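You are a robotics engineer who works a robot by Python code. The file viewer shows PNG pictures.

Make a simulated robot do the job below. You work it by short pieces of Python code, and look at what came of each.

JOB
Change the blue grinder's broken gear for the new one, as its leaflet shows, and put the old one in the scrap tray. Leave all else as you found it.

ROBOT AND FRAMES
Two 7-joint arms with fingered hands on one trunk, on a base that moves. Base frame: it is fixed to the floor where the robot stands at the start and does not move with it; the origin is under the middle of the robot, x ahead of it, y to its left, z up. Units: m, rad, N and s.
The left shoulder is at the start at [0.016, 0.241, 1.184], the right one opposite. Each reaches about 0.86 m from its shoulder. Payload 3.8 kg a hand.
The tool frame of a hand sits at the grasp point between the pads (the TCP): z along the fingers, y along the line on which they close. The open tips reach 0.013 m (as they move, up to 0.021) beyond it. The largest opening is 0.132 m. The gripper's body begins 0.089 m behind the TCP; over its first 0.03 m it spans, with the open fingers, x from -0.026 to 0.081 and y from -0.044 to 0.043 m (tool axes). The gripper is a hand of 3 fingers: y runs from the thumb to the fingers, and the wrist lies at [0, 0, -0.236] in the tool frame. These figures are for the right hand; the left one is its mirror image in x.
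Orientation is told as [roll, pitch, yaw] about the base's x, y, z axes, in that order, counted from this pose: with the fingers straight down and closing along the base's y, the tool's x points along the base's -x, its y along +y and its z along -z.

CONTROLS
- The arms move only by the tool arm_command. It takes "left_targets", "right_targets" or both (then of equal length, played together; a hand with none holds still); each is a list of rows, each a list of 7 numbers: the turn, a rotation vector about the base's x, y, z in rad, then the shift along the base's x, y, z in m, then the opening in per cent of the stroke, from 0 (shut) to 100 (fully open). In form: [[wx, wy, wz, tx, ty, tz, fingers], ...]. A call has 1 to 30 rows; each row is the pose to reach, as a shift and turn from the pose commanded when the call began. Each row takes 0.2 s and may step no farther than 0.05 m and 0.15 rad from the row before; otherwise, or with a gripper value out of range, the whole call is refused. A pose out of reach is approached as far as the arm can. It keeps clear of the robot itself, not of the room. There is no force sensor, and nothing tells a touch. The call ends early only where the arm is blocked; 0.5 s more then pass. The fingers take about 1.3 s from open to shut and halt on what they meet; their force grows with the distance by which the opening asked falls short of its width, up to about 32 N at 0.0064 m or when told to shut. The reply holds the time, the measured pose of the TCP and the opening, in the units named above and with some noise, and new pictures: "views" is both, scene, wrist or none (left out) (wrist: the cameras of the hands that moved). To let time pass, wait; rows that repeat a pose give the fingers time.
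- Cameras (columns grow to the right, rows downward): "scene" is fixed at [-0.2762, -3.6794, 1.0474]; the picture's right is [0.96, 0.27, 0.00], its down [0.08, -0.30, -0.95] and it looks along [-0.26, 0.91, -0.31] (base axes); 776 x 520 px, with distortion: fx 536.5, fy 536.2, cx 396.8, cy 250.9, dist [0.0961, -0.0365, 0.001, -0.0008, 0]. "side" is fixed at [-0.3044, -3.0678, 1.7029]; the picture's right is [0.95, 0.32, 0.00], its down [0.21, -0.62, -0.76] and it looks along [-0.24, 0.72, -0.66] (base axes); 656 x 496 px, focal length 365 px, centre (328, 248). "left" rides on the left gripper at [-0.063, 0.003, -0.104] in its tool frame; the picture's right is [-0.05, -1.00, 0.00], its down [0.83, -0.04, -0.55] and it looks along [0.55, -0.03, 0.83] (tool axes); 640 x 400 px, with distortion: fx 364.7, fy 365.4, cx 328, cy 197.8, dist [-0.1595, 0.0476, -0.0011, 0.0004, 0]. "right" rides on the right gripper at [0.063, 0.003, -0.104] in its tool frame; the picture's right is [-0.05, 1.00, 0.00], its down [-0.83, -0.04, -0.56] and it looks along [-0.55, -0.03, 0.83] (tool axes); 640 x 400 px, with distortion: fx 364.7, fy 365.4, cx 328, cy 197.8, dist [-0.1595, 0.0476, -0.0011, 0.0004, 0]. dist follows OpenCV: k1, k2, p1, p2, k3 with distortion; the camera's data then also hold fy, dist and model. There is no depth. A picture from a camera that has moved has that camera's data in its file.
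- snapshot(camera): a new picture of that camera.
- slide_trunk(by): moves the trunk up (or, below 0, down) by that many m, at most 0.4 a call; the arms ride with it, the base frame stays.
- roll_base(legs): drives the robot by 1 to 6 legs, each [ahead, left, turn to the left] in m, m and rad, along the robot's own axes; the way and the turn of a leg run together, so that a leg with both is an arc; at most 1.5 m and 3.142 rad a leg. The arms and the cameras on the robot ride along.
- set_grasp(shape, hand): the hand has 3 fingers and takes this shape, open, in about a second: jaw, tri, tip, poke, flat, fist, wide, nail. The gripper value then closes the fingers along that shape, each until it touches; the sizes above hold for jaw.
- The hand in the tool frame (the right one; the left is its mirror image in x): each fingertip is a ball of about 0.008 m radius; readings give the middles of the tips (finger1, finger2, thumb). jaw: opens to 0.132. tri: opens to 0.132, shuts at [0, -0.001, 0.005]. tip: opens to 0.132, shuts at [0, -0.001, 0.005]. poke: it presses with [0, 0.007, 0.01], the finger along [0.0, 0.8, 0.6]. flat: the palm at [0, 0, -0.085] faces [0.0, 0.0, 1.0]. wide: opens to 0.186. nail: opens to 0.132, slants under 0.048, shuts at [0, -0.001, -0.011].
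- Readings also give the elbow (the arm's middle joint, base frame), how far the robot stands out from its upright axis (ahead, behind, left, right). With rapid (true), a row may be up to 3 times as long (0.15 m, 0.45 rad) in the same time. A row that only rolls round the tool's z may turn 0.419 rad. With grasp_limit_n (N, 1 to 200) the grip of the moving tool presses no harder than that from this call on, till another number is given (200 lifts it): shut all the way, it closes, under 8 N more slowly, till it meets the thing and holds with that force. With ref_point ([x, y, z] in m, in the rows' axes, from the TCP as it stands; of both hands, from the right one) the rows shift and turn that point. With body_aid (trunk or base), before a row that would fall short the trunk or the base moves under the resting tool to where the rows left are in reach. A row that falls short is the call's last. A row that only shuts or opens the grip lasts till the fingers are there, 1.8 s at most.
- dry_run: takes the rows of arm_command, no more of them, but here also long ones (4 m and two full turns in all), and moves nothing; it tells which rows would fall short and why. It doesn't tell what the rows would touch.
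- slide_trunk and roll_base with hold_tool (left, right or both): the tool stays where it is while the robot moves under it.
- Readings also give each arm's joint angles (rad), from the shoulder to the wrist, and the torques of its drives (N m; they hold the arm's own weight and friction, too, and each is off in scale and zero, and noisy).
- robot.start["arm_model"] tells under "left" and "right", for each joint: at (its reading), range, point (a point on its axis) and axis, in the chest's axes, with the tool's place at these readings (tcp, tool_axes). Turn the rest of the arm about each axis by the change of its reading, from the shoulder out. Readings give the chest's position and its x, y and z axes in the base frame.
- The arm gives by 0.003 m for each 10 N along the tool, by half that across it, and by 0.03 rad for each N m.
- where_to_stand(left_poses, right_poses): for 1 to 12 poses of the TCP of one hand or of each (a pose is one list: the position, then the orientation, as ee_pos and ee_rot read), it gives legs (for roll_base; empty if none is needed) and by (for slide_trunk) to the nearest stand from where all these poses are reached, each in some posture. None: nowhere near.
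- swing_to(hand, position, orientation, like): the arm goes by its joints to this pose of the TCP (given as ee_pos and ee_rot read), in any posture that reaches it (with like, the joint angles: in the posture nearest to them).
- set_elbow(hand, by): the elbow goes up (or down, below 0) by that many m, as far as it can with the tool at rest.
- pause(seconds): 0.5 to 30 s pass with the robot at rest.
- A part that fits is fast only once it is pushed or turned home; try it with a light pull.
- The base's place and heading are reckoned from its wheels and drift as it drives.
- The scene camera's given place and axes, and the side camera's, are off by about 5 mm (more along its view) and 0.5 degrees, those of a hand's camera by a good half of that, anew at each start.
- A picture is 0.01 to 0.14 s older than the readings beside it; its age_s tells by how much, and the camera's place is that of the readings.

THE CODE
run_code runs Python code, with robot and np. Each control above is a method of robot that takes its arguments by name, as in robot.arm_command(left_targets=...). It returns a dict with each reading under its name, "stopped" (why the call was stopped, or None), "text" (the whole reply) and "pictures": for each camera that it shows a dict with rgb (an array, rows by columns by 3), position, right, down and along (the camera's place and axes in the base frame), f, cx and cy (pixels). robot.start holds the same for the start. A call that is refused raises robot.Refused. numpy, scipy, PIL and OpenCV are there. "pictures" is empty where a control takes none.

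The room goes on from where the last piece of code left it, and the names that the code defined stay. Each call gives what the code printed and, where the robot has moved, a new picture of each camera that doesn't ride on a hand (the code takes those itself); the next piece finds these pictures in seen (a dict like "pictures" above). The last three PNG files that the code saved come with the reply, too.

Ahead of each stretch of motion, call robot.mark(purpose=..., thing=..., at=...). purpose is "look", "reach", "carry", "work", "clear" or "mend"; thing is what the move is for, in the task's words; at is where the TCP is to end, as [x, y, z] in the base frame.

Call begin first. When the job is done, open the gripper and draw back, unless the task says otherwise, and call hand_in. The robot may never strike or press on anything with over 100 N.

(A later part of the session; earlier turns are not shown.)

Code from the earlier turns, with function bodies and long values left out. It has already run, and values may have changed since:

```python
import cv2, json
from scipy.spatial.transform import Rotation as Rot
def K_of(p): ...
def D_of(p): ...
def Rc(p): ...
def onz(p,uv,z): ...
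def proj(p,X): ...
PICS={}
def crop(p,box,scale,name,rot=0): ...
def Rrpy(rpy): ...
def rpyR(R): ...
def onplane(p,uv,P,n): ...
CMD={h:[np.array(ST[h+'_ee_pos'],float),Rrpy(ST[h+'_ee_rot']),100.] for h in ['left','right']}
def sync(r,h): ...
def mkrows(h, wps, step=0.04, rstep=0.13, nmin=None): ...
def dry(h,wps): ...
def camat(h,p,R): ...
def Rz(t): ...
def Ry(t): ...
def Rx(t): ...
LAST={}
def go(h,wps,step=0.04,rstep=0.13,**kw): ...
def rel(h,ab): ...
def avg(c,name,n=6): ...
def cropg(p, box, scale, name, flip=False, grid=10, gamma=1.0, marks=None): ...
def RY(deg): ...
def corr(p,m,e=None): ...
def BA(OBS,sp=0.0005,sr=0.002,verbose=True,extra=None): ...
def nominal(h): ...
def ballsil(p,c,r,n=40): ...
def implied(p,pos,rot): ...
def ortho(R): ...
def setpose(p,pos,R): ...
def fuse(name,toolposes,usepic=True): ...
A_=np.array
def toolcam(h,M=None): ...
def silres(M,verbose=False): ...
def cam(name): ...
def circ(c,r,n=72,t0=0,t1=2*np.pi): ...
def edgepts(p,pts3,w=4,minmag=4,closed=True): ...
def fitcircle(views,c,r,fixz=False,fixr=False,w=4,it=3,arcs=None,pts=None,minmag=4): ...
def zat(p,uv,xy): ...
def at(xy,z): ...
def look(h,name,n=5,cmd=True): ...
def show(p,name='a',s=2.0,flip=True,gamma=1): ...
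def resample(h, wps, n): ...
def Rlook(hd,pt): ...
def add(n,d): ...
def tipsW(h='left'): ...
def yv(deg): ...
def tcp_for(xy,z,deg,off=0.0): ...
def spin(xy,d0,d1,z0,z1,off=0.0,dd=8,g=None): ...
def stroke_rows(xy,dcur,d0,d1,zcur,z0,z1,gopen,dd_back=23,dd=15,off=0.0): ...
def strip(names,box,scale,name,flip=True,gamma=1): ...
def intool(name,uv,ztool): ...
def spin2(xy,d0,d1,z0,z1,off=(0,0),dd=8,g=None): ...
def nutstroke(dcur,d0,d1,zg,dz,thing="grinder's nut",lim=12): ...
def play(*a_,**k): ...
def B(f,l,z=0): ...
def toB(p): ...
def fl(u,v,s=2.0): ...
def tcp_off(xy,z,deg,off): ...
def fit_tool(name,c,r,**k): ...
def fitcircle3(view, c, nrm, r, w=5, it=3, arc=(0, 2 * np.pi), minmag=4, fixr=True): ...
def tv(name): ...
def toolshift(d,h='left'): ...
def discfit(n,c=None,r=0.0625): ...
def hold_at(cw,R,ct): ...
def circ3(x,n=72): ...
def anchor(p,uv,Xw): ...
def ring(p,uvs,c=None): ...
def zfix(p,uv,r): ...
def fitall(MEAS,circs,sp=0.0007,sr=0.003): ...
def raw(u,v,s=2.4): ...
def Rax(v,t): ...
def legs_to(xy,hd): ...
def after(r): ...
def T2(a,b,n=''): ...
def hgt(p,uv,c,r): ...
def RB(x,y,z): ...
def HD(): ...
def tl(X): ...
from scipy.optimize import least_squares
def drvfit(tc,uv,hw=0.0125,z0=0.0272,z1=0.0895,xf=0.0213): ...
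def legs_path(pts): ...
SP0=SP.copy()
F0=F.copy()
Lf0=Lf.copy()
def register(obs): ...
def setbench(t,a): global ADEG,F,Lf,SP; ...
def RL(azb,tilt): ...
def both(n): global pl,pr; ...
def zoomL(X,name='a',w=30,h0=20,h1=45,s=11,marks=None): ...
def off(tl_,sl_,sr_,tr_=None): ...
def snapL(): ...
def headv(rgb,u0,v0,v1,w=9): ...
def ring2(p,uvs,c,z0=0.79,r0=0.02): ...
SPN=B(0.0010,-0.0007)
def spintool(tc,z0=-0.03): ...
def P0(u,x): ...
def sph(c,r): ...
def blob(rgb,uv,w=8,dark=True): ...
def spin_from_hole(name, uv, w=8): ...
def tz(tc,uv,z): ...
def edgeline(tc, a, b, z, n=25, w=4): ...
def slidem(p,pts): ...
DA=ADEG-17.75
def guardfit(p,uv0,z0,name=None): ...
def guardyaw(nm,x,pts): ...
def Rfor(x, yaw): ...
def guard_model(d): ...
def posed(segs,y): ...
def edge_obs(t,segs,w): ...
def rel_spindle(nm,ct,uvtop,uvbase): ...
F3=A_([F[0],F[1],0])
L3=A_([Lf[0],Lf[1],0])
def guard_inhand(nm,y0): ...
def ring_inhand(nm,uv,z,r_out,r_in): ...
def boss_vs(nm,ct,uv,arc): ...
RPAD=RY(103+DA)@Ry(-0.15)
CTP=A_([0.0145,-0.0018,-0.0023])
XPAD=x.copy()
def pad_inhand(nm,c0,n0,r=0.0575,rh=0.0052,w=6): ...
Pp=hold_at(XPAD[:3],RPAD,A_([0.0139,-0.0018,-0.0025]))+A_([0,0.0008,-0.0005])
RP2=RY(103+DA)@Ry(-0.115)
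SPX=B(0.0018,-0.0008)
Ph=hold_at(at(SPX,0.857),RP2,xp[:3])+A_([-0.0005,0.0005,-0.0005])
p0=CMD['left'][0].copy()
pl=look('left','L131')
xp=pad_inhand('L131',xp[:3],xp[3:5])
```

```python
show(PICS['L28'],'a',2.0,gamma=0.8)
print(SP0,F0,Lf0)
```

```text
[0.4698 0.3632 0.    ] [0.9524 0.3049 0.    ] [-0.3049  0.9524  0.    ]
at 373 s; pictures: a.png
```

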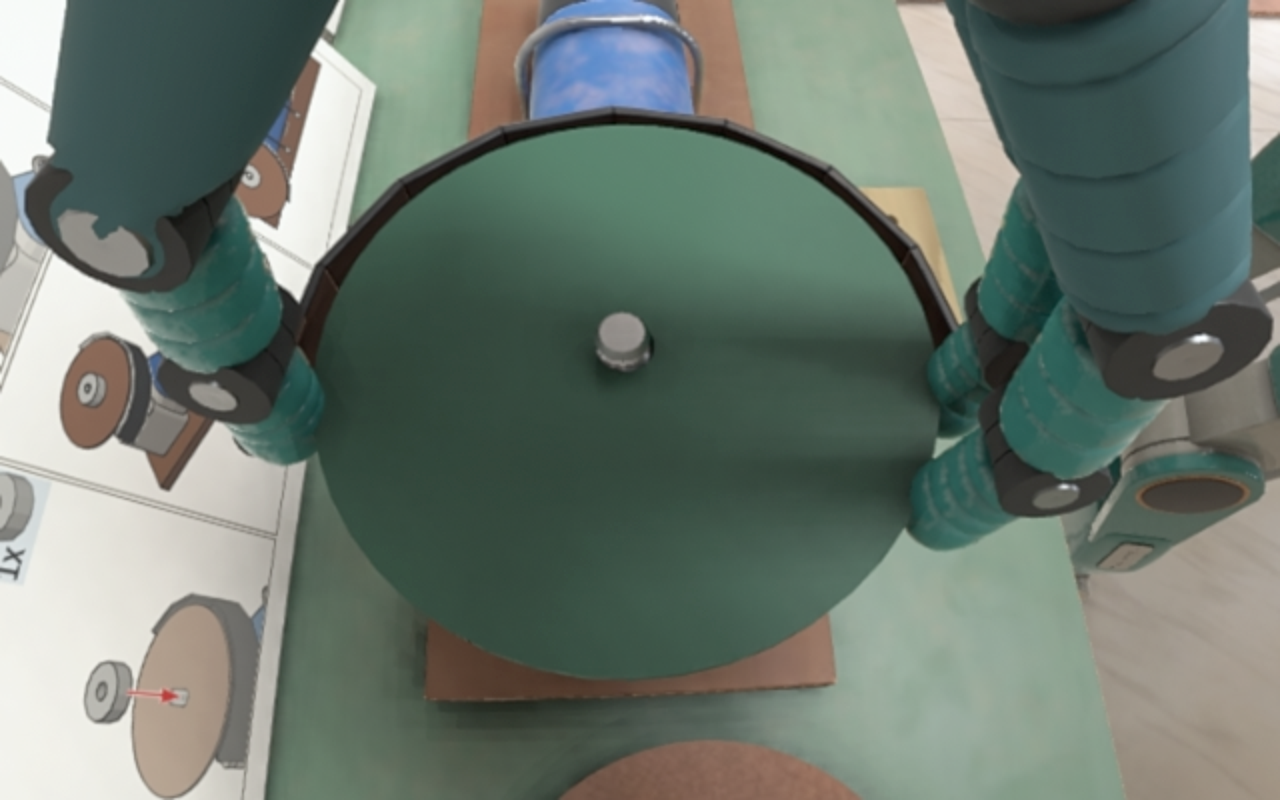

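```python
def Bo(f,l,z): return at(SP0+f*F0+l*Lf0,z)
def toBo(p): d=A_(p)-SP0; return A_([d@F0,d@Lf0,p[2]])
LEAFn=np.cross(Bo(0.27,0,0.985)-Bo(0.108,0,0.721),Lf0); LEAFn/=np.linalg.norm(LEAFn)
PL={'leaf':(Bo(0.108,0,0.721),LEAFn),'board':(A_([0,0,0.733]),A_([0,0,1.])),'block':(A_([0,0,0.737]),A_([0,0,1.])),'strap':(A_([0,0,0.79]),A_([0,0,1.]))}
def camfrom(t,P,R):
    q=dict(t); q['position']=P+R@A_(t['position'])
    for k in('right','down','along'): q[k]=R@A_(t[k])
    return q
def rays(p,UV):
    n=cv2.undistortPoints(A_(UV,dtype=np.float64).reshape(-1,1,2),K_of(p),D_of(p))[:,0]; return np.c_[n,np.ones(len(n))]@Rc(p).T
def locate(ref,marks,nm,P,R,hw=9,srch=5,rotsig=0.004,verbose=True):
    t=tv(nm); pr=cam(ref); gr=pr['rgb'].astype(np.float32).mean(2); gt=t['rgb'].astype(np.float32).mean(2); R0_=R.copy()
    for it in range(2):
        q=camfrom(t,P,R); X=[];U=[];S=[]
        for uv,pn in marks:
            P0,n=PL[pn]; x=onplane(pr,fl(*uv),P0,n); u=proj(q,x)[0]; u0=np.round(u).astype(int)
            if not(hw+srch<=u0[0]<640-hw-srch and hw+srch<=u0[1]<400-hw-srch): continue
            g=np.stack(np.meshgrid(np.arange(-hw,hw+1),np.arange(-hw,hw+1)),-1).reshape(-1,2)+u
            d=rays(q,g); Q=q['position']+d*(((P0-q['position'])@n)/(d@n))[:,None]; w=proj(pr,Q).astype(np.float32).reshape(2*hw+1,2*hw+1,2)
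            tp=cv2.remap(gr,w[...,0],w[...,1],cv2.INTER_CUBIC); win=gt[u0[1]-hw-srch:u0[1]+hw+srch+1,u0[0]-hw-srch:u0[0]+hw+srch+1]
            m=cv2.matchTemplate(win,tp,cv2.TM_CCOEFF_NORMED); mm=cv2.resize(m,None,fx=10,fy=10,interpolation=cv2.INTER_CUBIC); j,i=np.unravel_index(mm.argmax(),mm.shape)
            if m.max()>0.75: X.append(x);U.append(u0+A_([(i+.5)/10-.5,(j+.5)/10-.5])-srch);S.append(m.max())
        X=A_(X);U=A_(U)
        def f(v): return np.r_[(proj(camfrom(t,P+v[:3],Rot.from_rotvec(v[3:]).as_matrix()@R0_),X)-U).ravel()/0.3,v[3:]/rotsig]
        s=least_squares(f,np.zeros(6),loss='soft_l1',x_scale=[.001]*3+[.005]*3); P=P+s.x[:3]; R=Rot.from_rotvec(s.x[3:]).as_matrix()@R0_
    if verbose: print(len(X),'res',np.round(s.fun[:-3].reshape(-1,2)*0.3,1).tolist(),'rot',np.round(s.x[3:],4))
    return P,R
def toold(P,R):
    b=toB(P); return Bo(b[0]-0.0018,b[1]+0.0008,b[2]),Rz(np.radians(-DA))@R
MK28=[((101,690),'leaf'),((177,696),'leaf'),((88,388),'leaf'),((166,484),'leaf'),((255,175),'leaf'),((372,88),'leaf'),((278,534),'leaf'),((190,600),'leaf'),((240,762),'leaf'),((280,222),'leaf'),((425,697),'board'),((835,683),'board'),((922,190),'block')]
P28,R28=PICS['L28']['tool']; AX28=P28+R28@A_([0.0145,-0.0018,-0.0023])
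p=cam('L28'); ctop,rr,e,_=fitcircle([p],onz(p,fl(622,333),0.8397),0.0041,fixz=True,w=2); print('pad centre',toBo(AX28),'spindle top',toBo(ctop),rr)
def pad_off(nm,x):
    P,R=locate('L28',MK28,nm,*toold(*PICS[nm]['tool'])); n=A_([x[3],x[4],1.]); n/=np.linalg.norm(n)
    top=P+R@x[:3]; bot=P+R@(x[:3]+0.011*n); print('top',np.round(toBo(top),4),'bottom',np.round(toBo(bot),4),'axis-bottom mm',np.round((toBo(AX28)-toBo(bot))[:2]*1000,2),'fused',np.round(toBo(toold(*PICS[nm]['tool'])[0]),4),'located',np.round(toBo(P),4))
pad_off('L131',xp)
P,R=locate('L28',MK28,'L27',*PICS['L27']['tool']); print('check L27',toBo(P+R@A_([0.0139,-0.0024,-0.0027])))
```

```text
pad centre [-0.0008  0.0001  0.8359] spindle top [-0.0004 -0.0007  0.8397] 0.004011735257234909
11 res [[0.1, -0.3], [-0.1, -0.1], [0.2, 0.1], [-0.1, 0.0], [-0.4, 0.2], [-0.3, 0.1], [0.1, -0.2], [-0.1, -0.1], [0.2, 0.5], [-0.1, 0.0], [1.3, -0.1]] rot [ 0.0008 -0.0037  0.0077]
top [ 0.0001 -0.0014  0.8574] bottom [ 0.0001 -0.0014  0.8464] axis-bottom mm [-0.96  1.51] fused [-0.0006  0.0158  0.8579] located [-0.0008  0.0145  0.8582]
12 res [[-0.1, -0.0], [-0.0, 0.1], [-0.1, -0.0], [-0.1, 0.1], [0.1, -0.1], [0.2, 0.1], [0.0, -0.0], [0.0, 0.1], [-0.0, 0.0], [-0.0, -0.3], [0.0, -0.0], [-0.1, 0.1]] rot [-0.0007  0.0012 -0.0005]
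check L27 [ 0.0002 -0.0004  0.8277]
at 373 s; pictures: none, as the robot has not moved
```

```python
AX28=Bo(-0.0005,-0.0003,0.8359)
p1=CMD['left'][0]-0.0006*F3+0.0010*L3+[0,0,-0.005]
go('left',[(p1,RY(103+DA)@Ry(-0.111),0,2),(None,None,0,1)])
pl=look('left','L132')
xp=pad_inhand('L132',xp[:3],xp[3:5]); pad_off('L132',xp)
cropg(cam('L132'),(290,195,365,255),12,'a',flip=True,gamma=0.45)
```

```text
left t 373.5 pos [0.4908 0.3775 0.8529] rot [ 0.    -0.11   1.762] err mm [-0.4 -0.7  0.8] rerr [-0.001 -0.     0.002] w 0.1013 
  q [1.391, 0.367, -1.211, 1.335, -1.948, 1.58, 0.419] 
  tau [15.68, 5.06, 8.2, 2.1, -0.07, -0.02, -0.15]
L132 [ 0.0158 -0.0021 -0.001   0.1102  0.0016  0.0575] 0.084
12 res [[0.1, 0.1], [-0.0, -0.1], [0.0, 0.1], [-0.0, -0.0], [-0.2, 0.2], [-0.1, -0.1], [0.1, -0.0], [0.0, -0.0], [-0.3, -0.0], [-0.1, -0.7], [0.1, 0.3], [0.3, 0.1]] rot [ 0.0015 -0.0019  0.0085]
top [-0.001   0.0009  0.8525] bottom [-0.001   0.001   0.8415] axis-bottom mm [ 0.48 -1.25] fused [-0.0022  0.0175  0.8533] located [-0.0019  0.0168  0.8532]
at 374 s; pictures: scene, side, a.png
```

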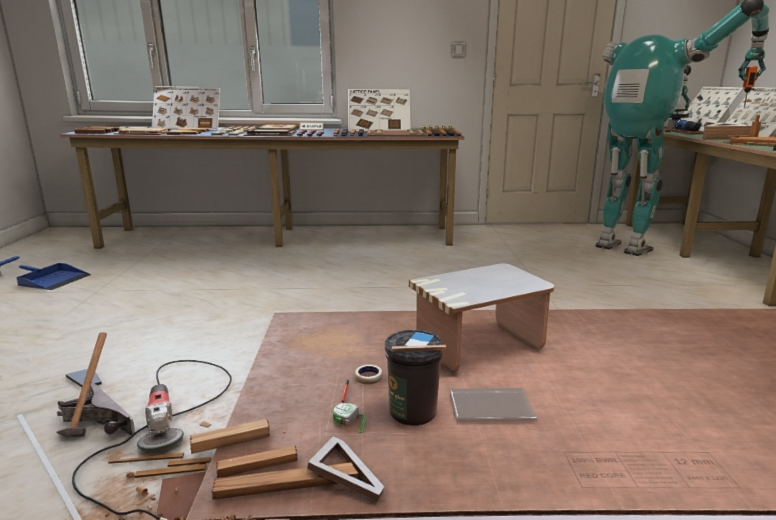

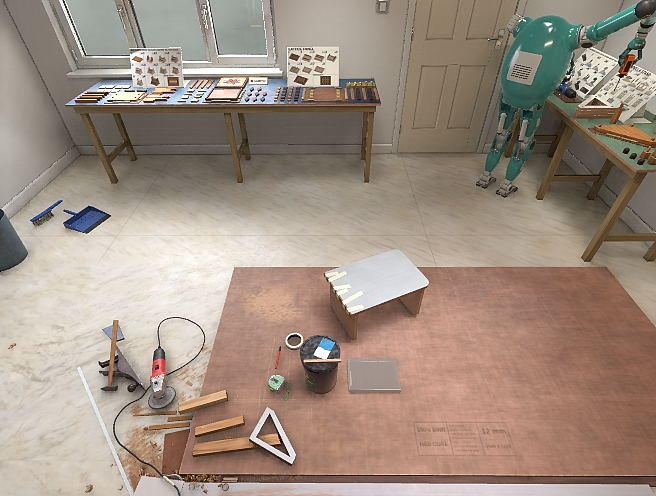

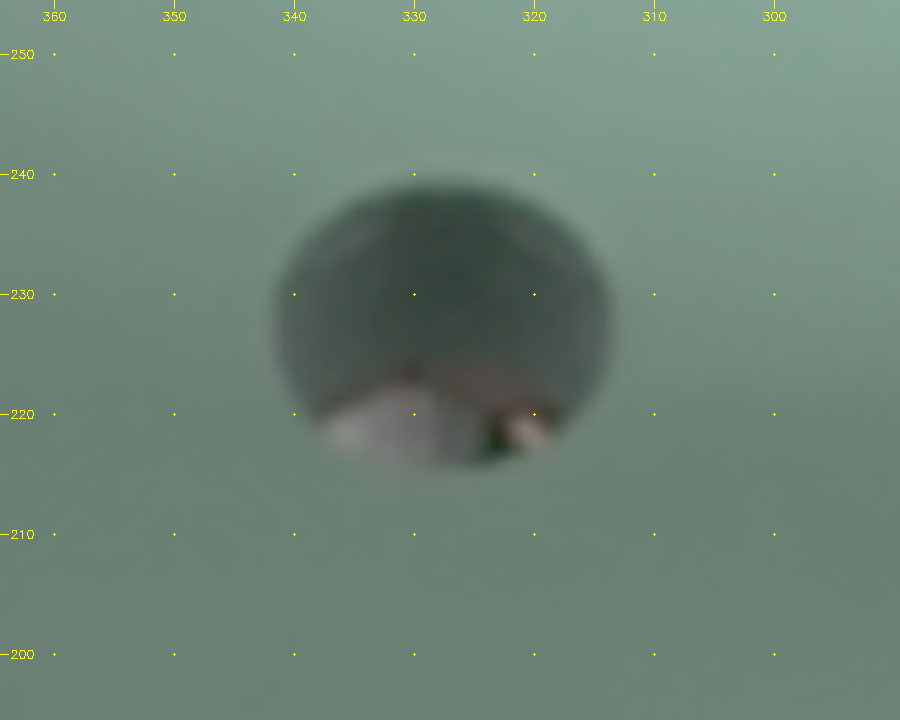

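```python
P,R=locate('L28',MK28,'L132',*toold(*PICS['L132']['tool']),verbose=False); q=camfrom(tv('L132'),P,R)
n=A_([xp[3],xp[4],1.]); n/=np.linalg.norm(n); top=P+R@xp[:3]
cropg(q,(300,200,355,250),16,'a',flip=True,gamma=0.45,marks=[proj(q,circ(top,0.0052,36)),proj(q,circ(top-[0,0,0.011],0.0052,36)),proj(q,circ(at(AX28,0.8397),0.0041,36)),proj(q,circ(at(AX28,0.8377),0.005,36))])
```

```text
at 374 s; pictures: a.png
```

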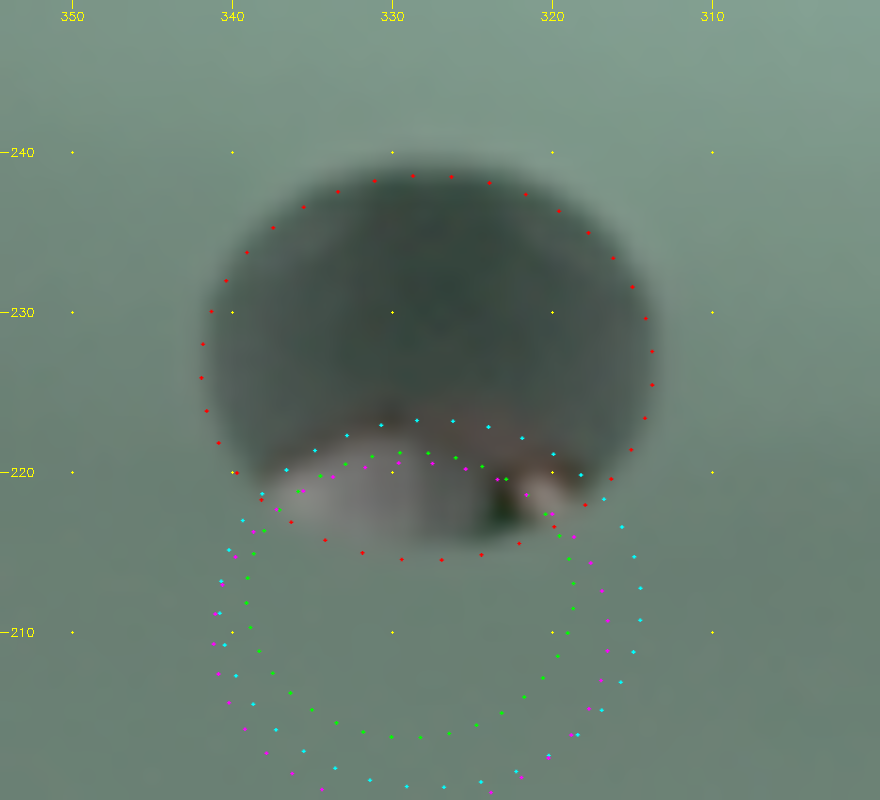

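```python
p1=CMD['left'][0]+0.0007*F3-0.0013*L3
go('left',[(p1+[0,0,-0.0008],None,0,2),(p1+[0,0,-0.0065],None,0,3)])
pl=look('left','L133')
xp=pad_inhand('L133',xp[:3],xp[3:5]); pad_off('L133',xp)
cropg(cam('L133'),(290,195,365,255),12,'a',flip=True,gamma=0.45)
```

```text
left t 374.9 pos [0.4925 0.3774 0.8458] rot [ 0.    -0.11   1.762] err mm [0.3 0.3 0.2] rerr [-0.001 -0.     0.002] w 0.1013 
  q [1.384, 0.356, -1.22, 1.321, -1.955, 1.567, 0.417] 
  tau [16.08, 3.11, 8.2, 2.42, 0.16, -0.17, -0.19]
L133 [ 0.0156 -0.002  -0.0013  0.1047  0.0021  0.0575] 0.08
11 res [[0.2, -0.1], [-0.0, 0.1], [-0.0, 0.0], [0.0, 0.0], [-0.2, 0.0], [-0.0, -0.2], [-0.0, 0.1], [-0.1, 0.1], [-0.1, -0.3], [0.1, 0.1], [0.2, 0.1]] rot [ 0.0015 -0.0017  0.0086]
top [-0.0002 -0.0003  0.8452] bottom [-0.0002 -0.0002  0.8342] axis-bottom mm [-0.33 -0.1 ] fused [-0.001  0.016  0.846] located [-0.001   0.0155  0.8457]
at 375 s; pictures: scene, side, a.png
```

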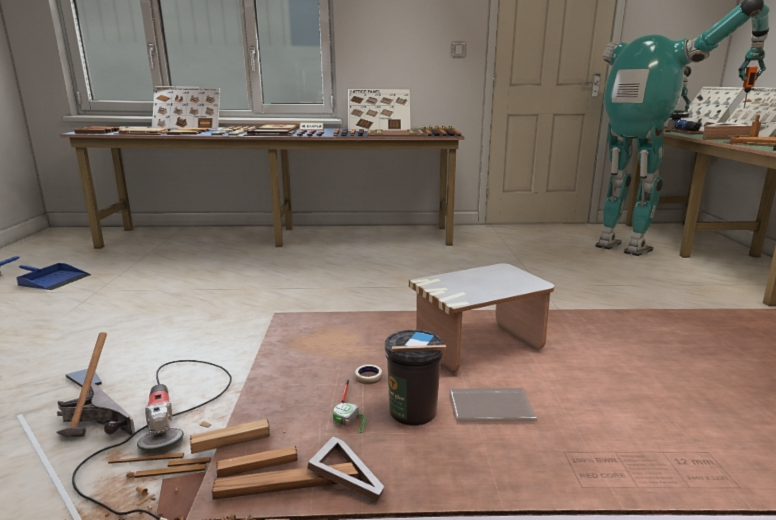

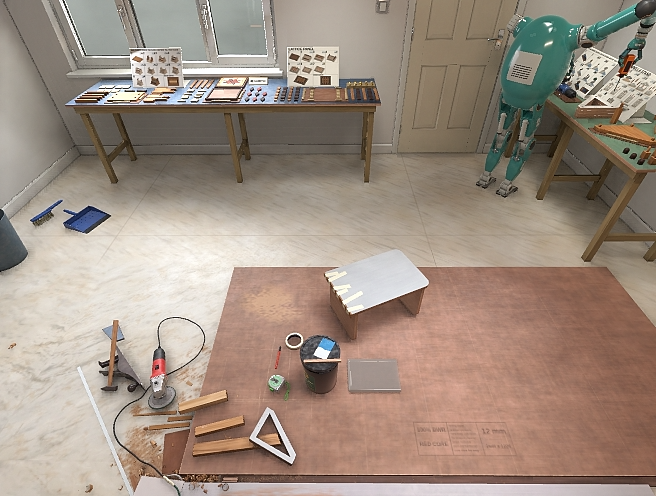

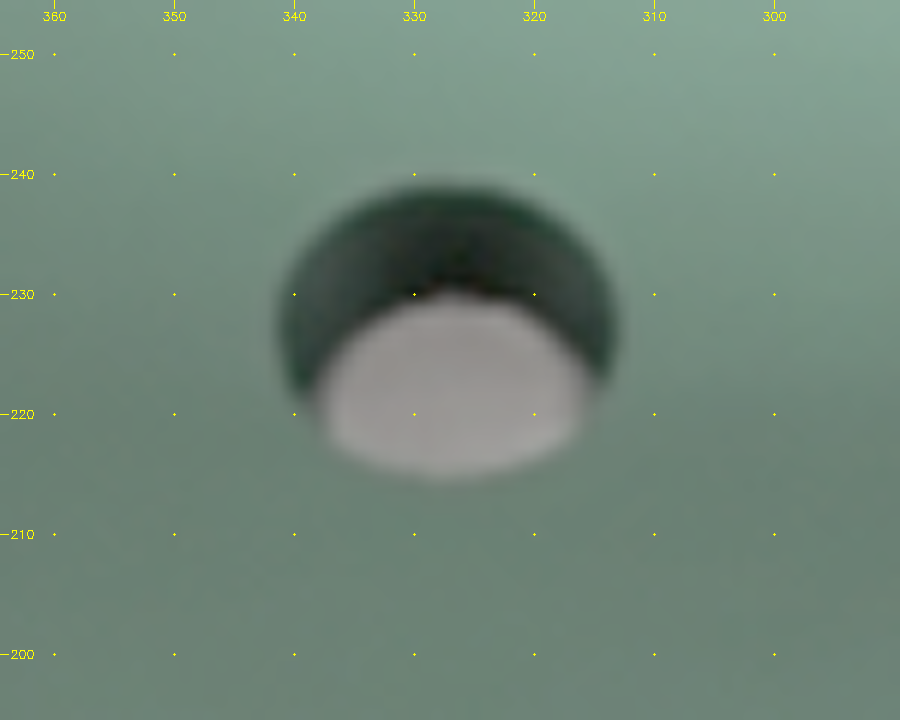

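```python
p1=CMD['left'][0].copy()
go('left',[(p1+[0,0,-0.012],None,0,3),(p1+[0,0,-0.0178],None,0,2)])
pl=look('left','L134'); xp=pad_inhand('L134',xp[:3],xp[3:5]); pad_off('L134',xp)
robot.mark(purpose='clear',thing="grinder's backing pad",at=list(at(p1,0.86)))
go('left',[(None,None,92,1)])
pl=look('left','L135'); show(pl,'a',2.0,gamma=0.8)
xp2=pad_inhand('L135',xp[:3],xp[3:5]); pad_off('L135',xp2)
```

```text
left t 376.1 pos [0.4924 0.3776 0.8298] rot [-0.001 -0.11   1.762] err mm [0.2 0.5 2. ] rerr [-0.001 -0.001  0.002] w 0.1012 
  q [1.363, 0.346, -1.237, 1.304, -1.974, 1.538, 0.412] 
  tau [15.8, 4.25, 7.68, 2.51, 0.3, 0.1, -0.16]
L134 [ 0.0157 -0.0023 -0.0014  0.1105  0.0014  0.0575] 0.086
13 res [[0.1, -0.1], [-0.0, 0.0], [-0.3, -0.1], [-0.0, 0.0], [0.9, 0.8], [-0.3, -0.1], [0.1, 0.1], [-0.1, -0.0], [0.1, 0.0], [-0.4, 0.1], [0.1, -0.8], [-0.0, 0.1], [1.0, 0.2]] rot [ 0.0006 -0.0003  0.0083]
top [-0.0005 -0.0003  0.8282] bottom [-0.0005 -0.0003  0.8172] axis-bottom mm [ 0.03 -0.  ] fused [-0.0013  0.0161  0.8289] located [-0.0016  0.0156  0.8286]
left t 377.4 pos [0.4917 0.3765 0.8295] rot [ 0.    -0.11   1.762] err mm [-0.5 -0.6  1.7] rerr [-0.001 -0.     0.002] w 0.121 
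  q [1.363, 0.346, -1.237, 1.306, -1.974, 1.539, 0.414] 
  tau [15.69, 3.5, 7.54, 1.82, -0.06, 0.04, -0.18]
L135 [ 0.0153 -0.0027 -0.0004  0.1183  0.0021  0.0575] 0.083
11 res [[0.0, -0.1], [0.0, 0.0], [-0.1, -0.1], [-0.1, 0.0], [-0.1, 0.3], [0.0, 0.0], [0.1, 0.0], [-0.3, 0.0], [0.7, -0.3], [-0.2, 0.2], [0.4, -0.0]] rot [ 0.0014 -0.0001  0.0083]
top [-0.0005 -0.0003  0.8275] bottom [-0.0005 -0.0004  0.8165] axis-bottom mm [0.   0.07] fused [-0.0018  0.0156  0.8289] located [-0.0021  0.0151  0.8288]
at 377 s; pictures: scene, side, a.png
```

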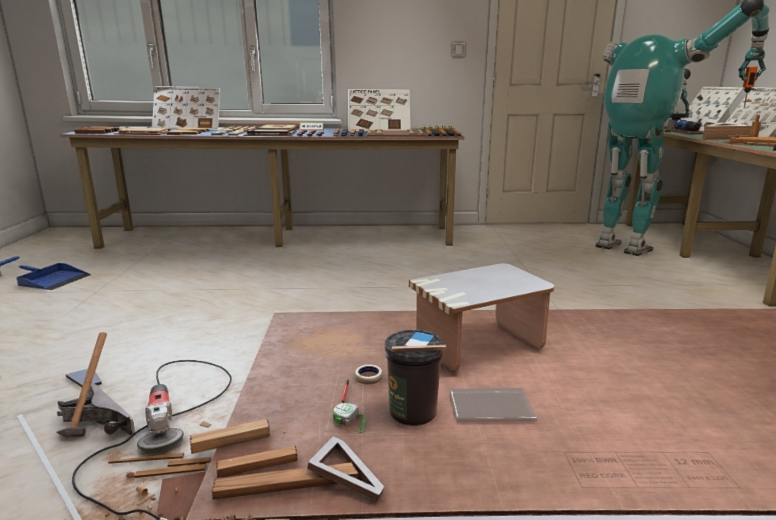

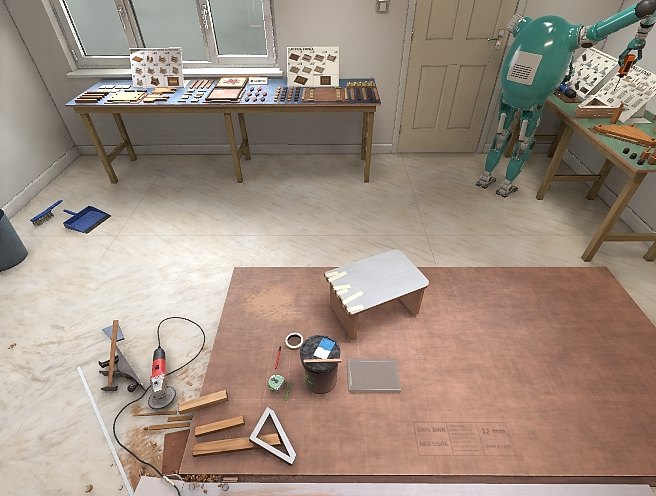

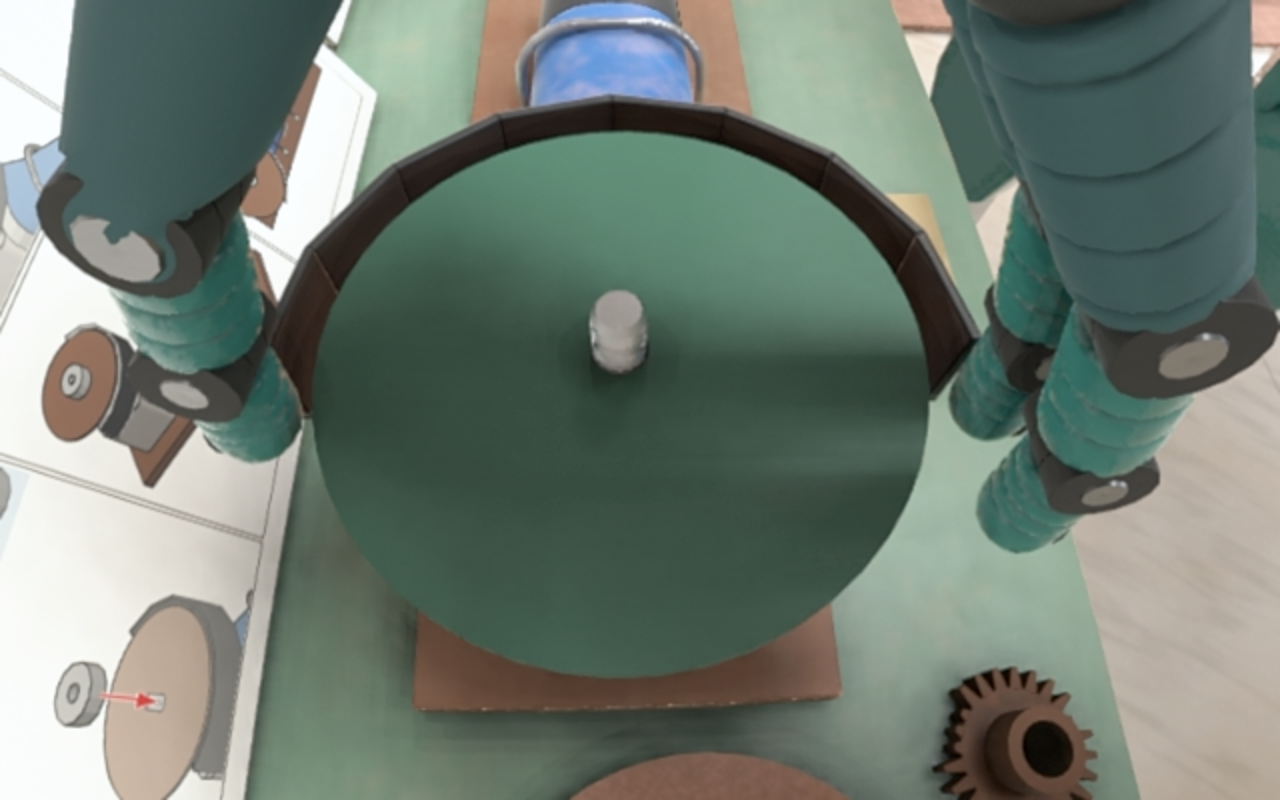

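```python
p1=CMD['left'][0].copy(); RD=RY(105.6); Dc=B(-0.0171,0.1306,0.736)
robot.mark(purpose='reach',thing="grinder's disc",at=list(Dc))
go('left',[(at(p1+0.003*L3,0.858),None,96,1),(B(-0.008,0.075,0.856),RD,100,2),(at(Dc-0.008*L3,0.81),RD,100,2),(at(Dc,0.762),RD,100,2)])
pl=look('left','L136'); show(pl,'a',2.0,gamma=0.8)
p=cam('L136'); xd,res=fitcircle3(p,at(Dc,0.734),A_([0,0,1.]),0.0625,w=6); print('disc',np.round(xd,4),toB(xd[:3]),res)
ch,rh,e,_=fitcircle([p],at(xd,xd[2]),0.0055,fixz=True,w=2); print('hole',toB(ch),rh)
print(PICS['L136']['tool'][0]-CMD['left'][0],PICS['L136']['tips'])
```

```text
left t 379.3 pos [0.4461 0.4803 0.7607] rot [0.    0.007 1.842] err mm [ 2.2 -2.9 -1.3] rerr [-0.007 -0.002 -0.001] w 0.1293 
  q [1.255, 0.412, -1.194, 0.958, -1.89, 1.353, 0.059] 
  tau [15.96, 5.66, 5.41, 1.92, -0.05, -0.04, -0.18]
disc [ 0.444   0.4829  0.7344 -0.0007  0.0024  0.0625] [-0.0171  0.1303  0.7344] 0.042236553688457246
hole [-0.0171  0.1308  0.7344] 0.005187236236566767
[ 0.0013 -0.0021 -0.001 ] [[-0.0124, 0.0739, 0.0053], [0.0118, 0.0743, 0.0046], [0.0005, -0.0748, 0.004]]
at 379 s; pictures: scene, side, a.png
```

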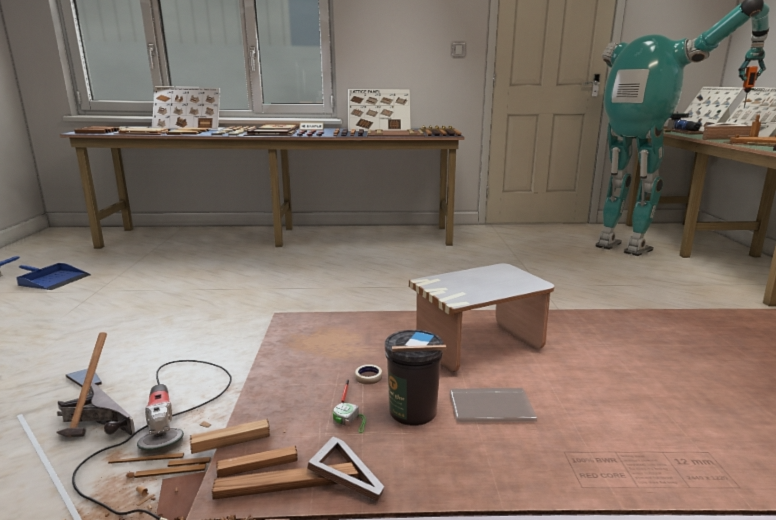

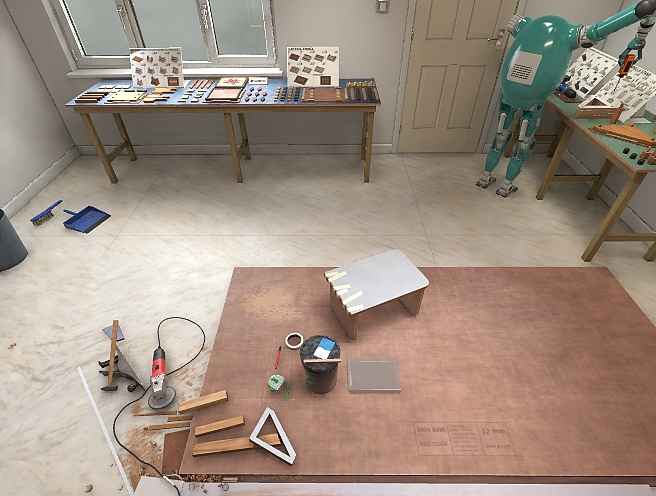

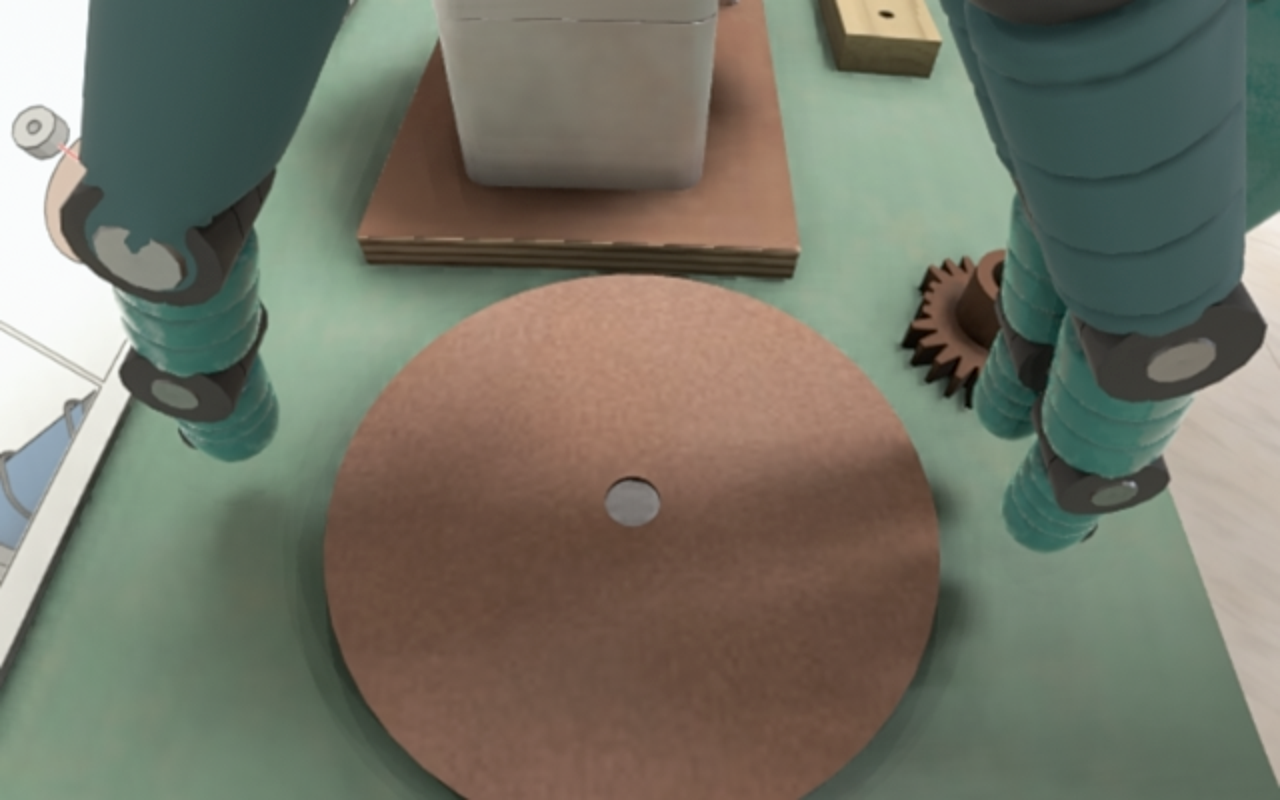

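```python
Pd=A_([0.444,0.483,0.7364])+A_([-0.0013,0.0013,0.0003])
go('left',[(Pd+[0,0,0.008],None,100,2),(Pd,None,100,2)])
pl=look('left','L137',cmd=False); show(pl,'a',2.0,gamma=0.8)
xdt=pad_inhand('L137',A_([0,0,0.002]),(0,0),r=0.0625,w=8); print(LAST['left_fingertips'])
```

```text
left t 380.3 pos [0.444  0.4839 0.7364] rot [0.    0.007 1.842] err mm [ 1.3 -0.4 -0.3] rerr [-0.007 -0.002 -0.001] w 0.1293 
  q [1.234, 0.377, -1.206, 0.881, -1.897, 1.307, 0.017] 
  tau [16.39, 5.14, 5.59, 2.16, -0.06, -0.03, -0.18]
L137 [ 0.0016 -0.001   0.003  -0.0015  0.0007  0.0625] 0.052
[[-0.0124, 0.0739, 0.0053], [0.0118, 0.0743, 0.0046], [0.0005, -0.0748, 0.004]]
at 380 s; pictures: scene, side, a.png
```

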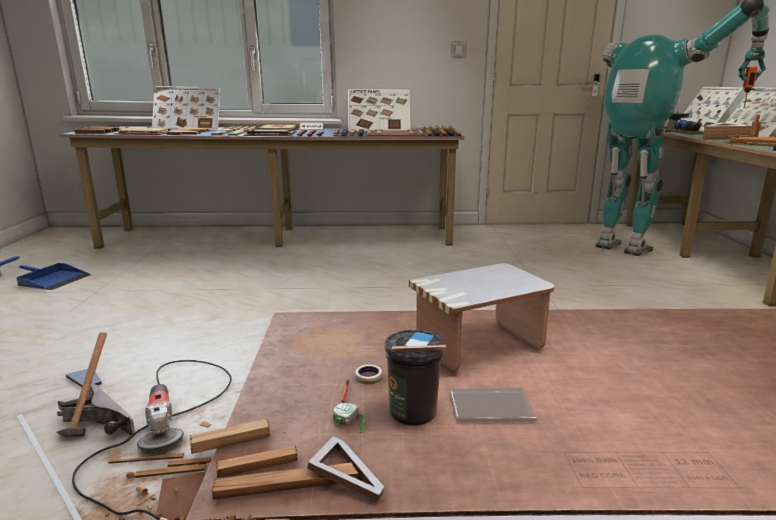

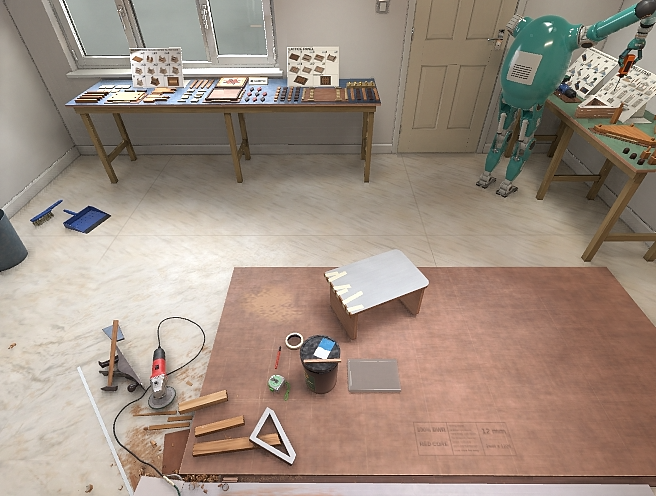

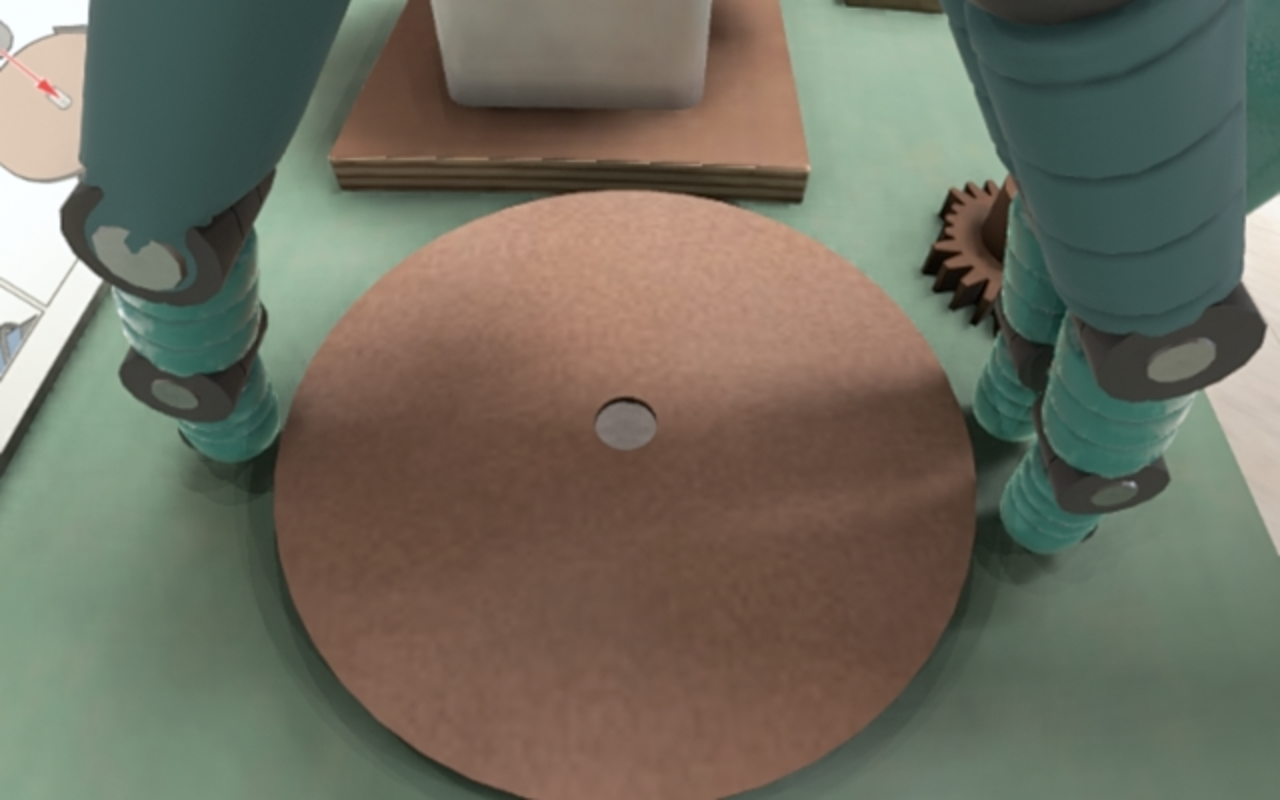

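```python
go('left',[(None,None,0,1),(None,None,0,3)],grasp_limit_n=5); print(LAST['left_fingertips'])
pl=look('left','L138',cmd=False); xdt=pad_inhand('L138',xdt[:3],xdt[3:5],r=0.0625,w=8)
if LAST['left_width']>0.118 and abs(xdt[3])<0.08 and abs(xdt[4])<0.05:
    robot.mark(purpose='carry',thing="grinder's disc",at=list(at(SPN,0.8415)))
    p0=CMD['left'][0].copy()
    go('left',[(p0+[0,0,0.008],None,0,1),(p0+[0,0,0.024],None,0,2)])
    pl=look('left','L139',cmd=False); xdt=pad_inhand('L139',xdt[:3],xdt[3:5],r=0.0625,w=8); print(LAST['left_fingertips'])
show(pl,'a',2.0,gamma=0.8)
```

```text
left t 381.8 pos [0.4441 0.4839 0.7366] rot [-0.001  0.005  1.842] err mm [ 1.4 -0.4 -0.1] rerr [-0.005 -0.002 -0.001] w 0.1168 
  q [1.232, 0.379, -1.206, 0.883, -1.897, 1.307, 0.017] 
  tau [16.31, 5.5, 5.82, 1.95, 0.04, 0.04, -0.19]
[[-0.0119, 0.0643, 0.0049], [0.0122, 0.0673, 0.0063], [0.0001, -0.069, 0.0039]]
L138 [ 0.0007 -0.0003  0.0032 -0.      0.0067  0.0625] 0.056
at 382 s; pictures: scene, side, a.png
```

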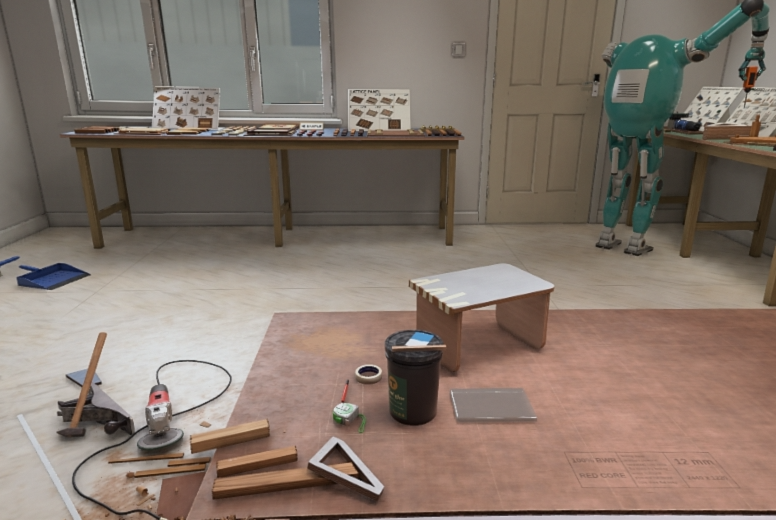

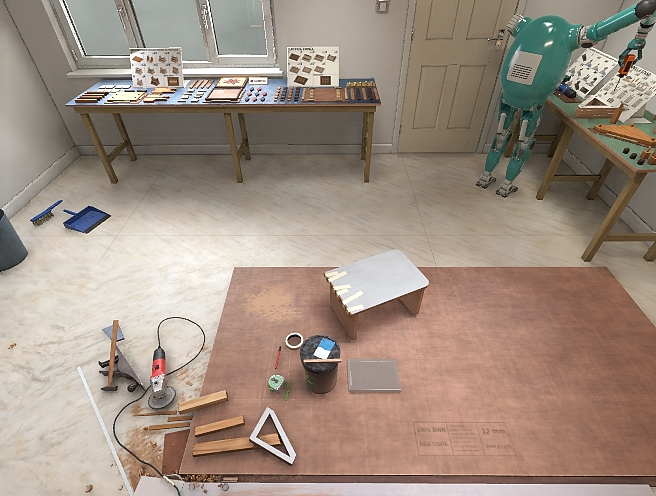

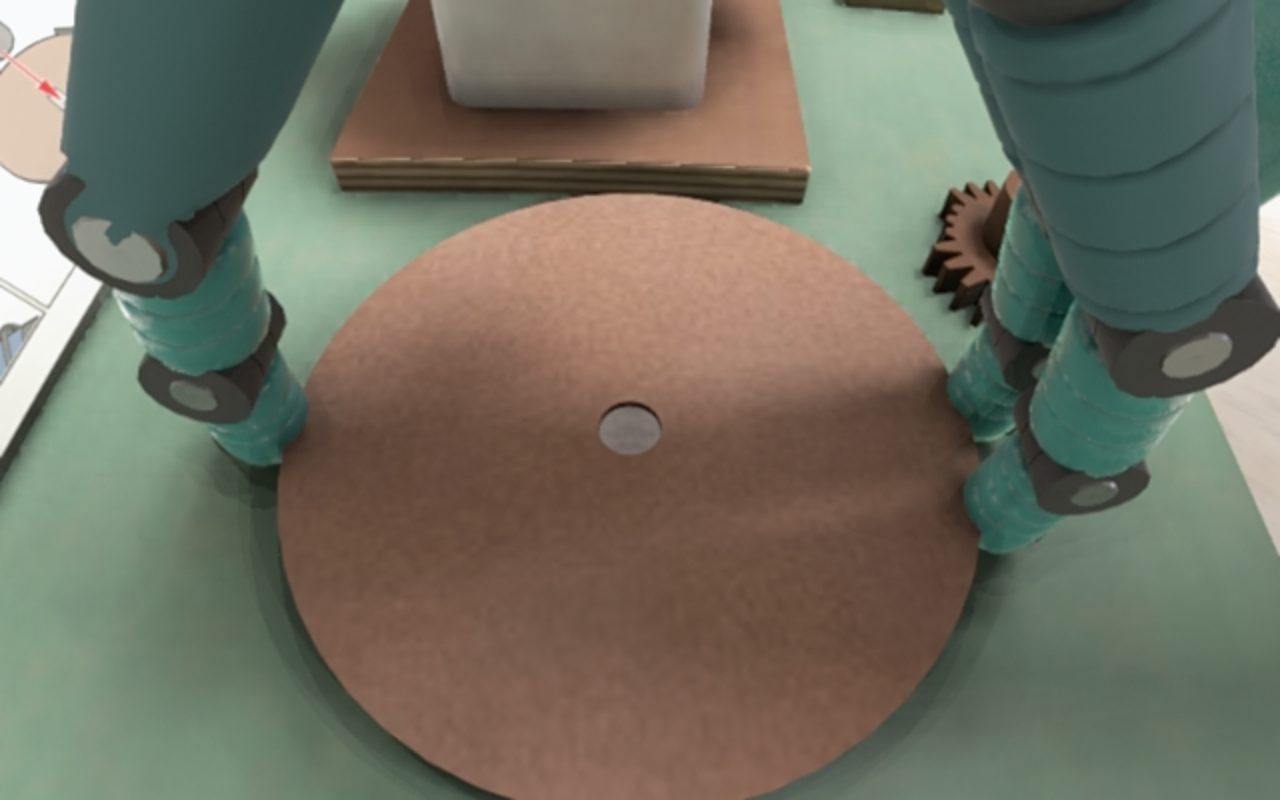

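```python
t=tv('L138'); tips=A_(LAST['left_fingertips'])
def ball(t,c,r=0.008):
    v=c-t['position']; v/=np.linalg.norm(v); a=np.cross(v,[0,1,0]); a/=np.linalg.norm(a); b=np.cross(v,a); th=np.linspace(0,2*np.pi,30,endpoint=False)
    return proj(t,c+r*(np.outer(np.cos(th),a)+np.outer(np.sin(th),b)))
mk=[proj(t,circ3(xdt,180))]+[ball(t,c) for c in tips]
cropg(t,(90,100,200,240),7,'a',flip=True,gamma=0.7,marks=mk); cropg(t,(465,140,575,240),7,'b',flip=True,gamma=0.7,marks=mk)
for i in range(3):
    r=robot.snapshot(camera='left'); print(r.get('left_fingertips'),r.get('left_width'))
```

```text
None None
None None
None None
at 382 s; pictures: a.png, b.png
```

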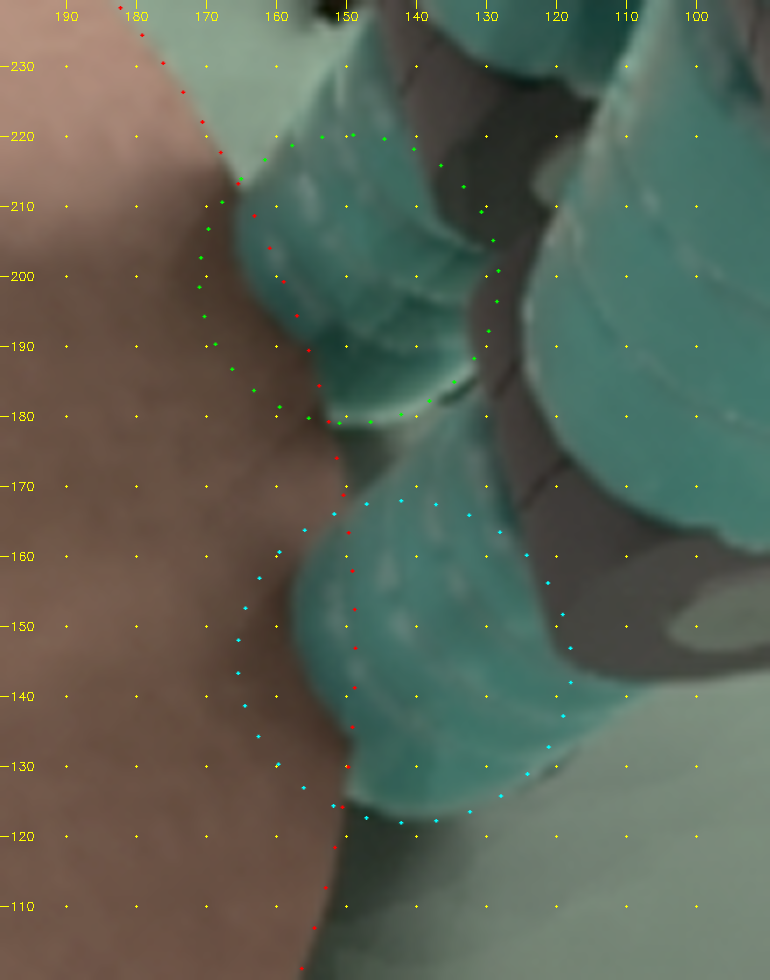

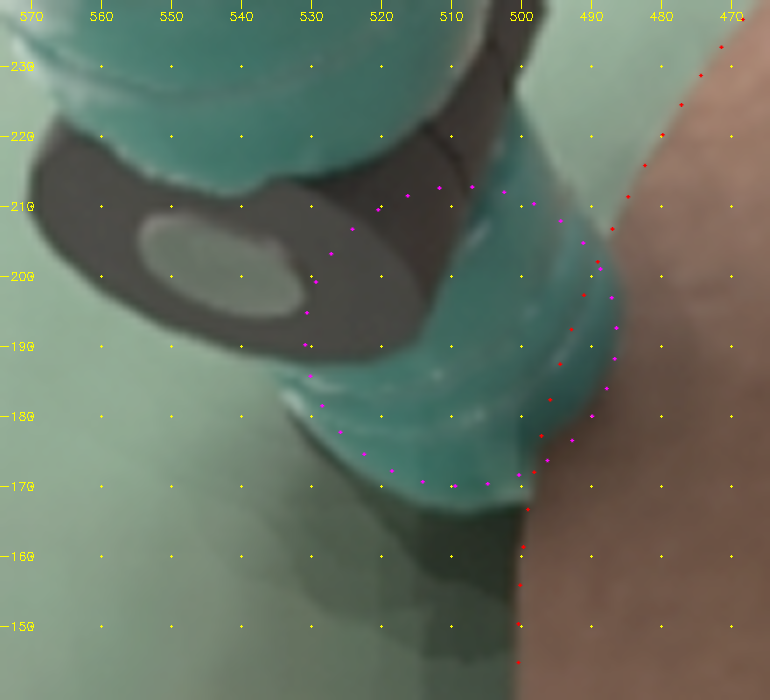

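```python
robot.mark(purpose='carry',thing="grinder's disc",at=list(at(SPN,0.8415)))
p0=CMD['left'][0].copy()
go('left',[(p0+[0,0,0.006],None,0,1),(p0+[0,0,0.018],None,0,2)])
pl=look('left','L139',cmd=False); xdt=pad_inhand('L139',xdt[:3],xdt[3:5],r=0.0625,w=8); print(LAST['left_fingertips'])
show(pl,'a',2.0,gamma=0.8)
```

```text
left t 382.8 pos [0.4448 0.4831 0.7552] rot [-0.001  0.005  1.842] err mm [ 2.1 -1.2  0.5] rerr [-0.005 -0.002 -0.001] w 0.1163 
  q [1.25, 0.408, -1.201, 0.944, -1.89, 1.34, 0.049] 
  tau [17.15, 4.66, 6.2, 1.6, 0.14, 0.1, -0.22]
L139 [ 0.0006 -0.0006  0.0031  0.0238  0.007   0.0625] 0.056
[[-0.0119, 0.0643, 0.0049], [0.0123, 0.0661, 0.0053], [0.0001, -0.069, 0.0039]]
at 383 s; pictures: scene, side, a.png
```

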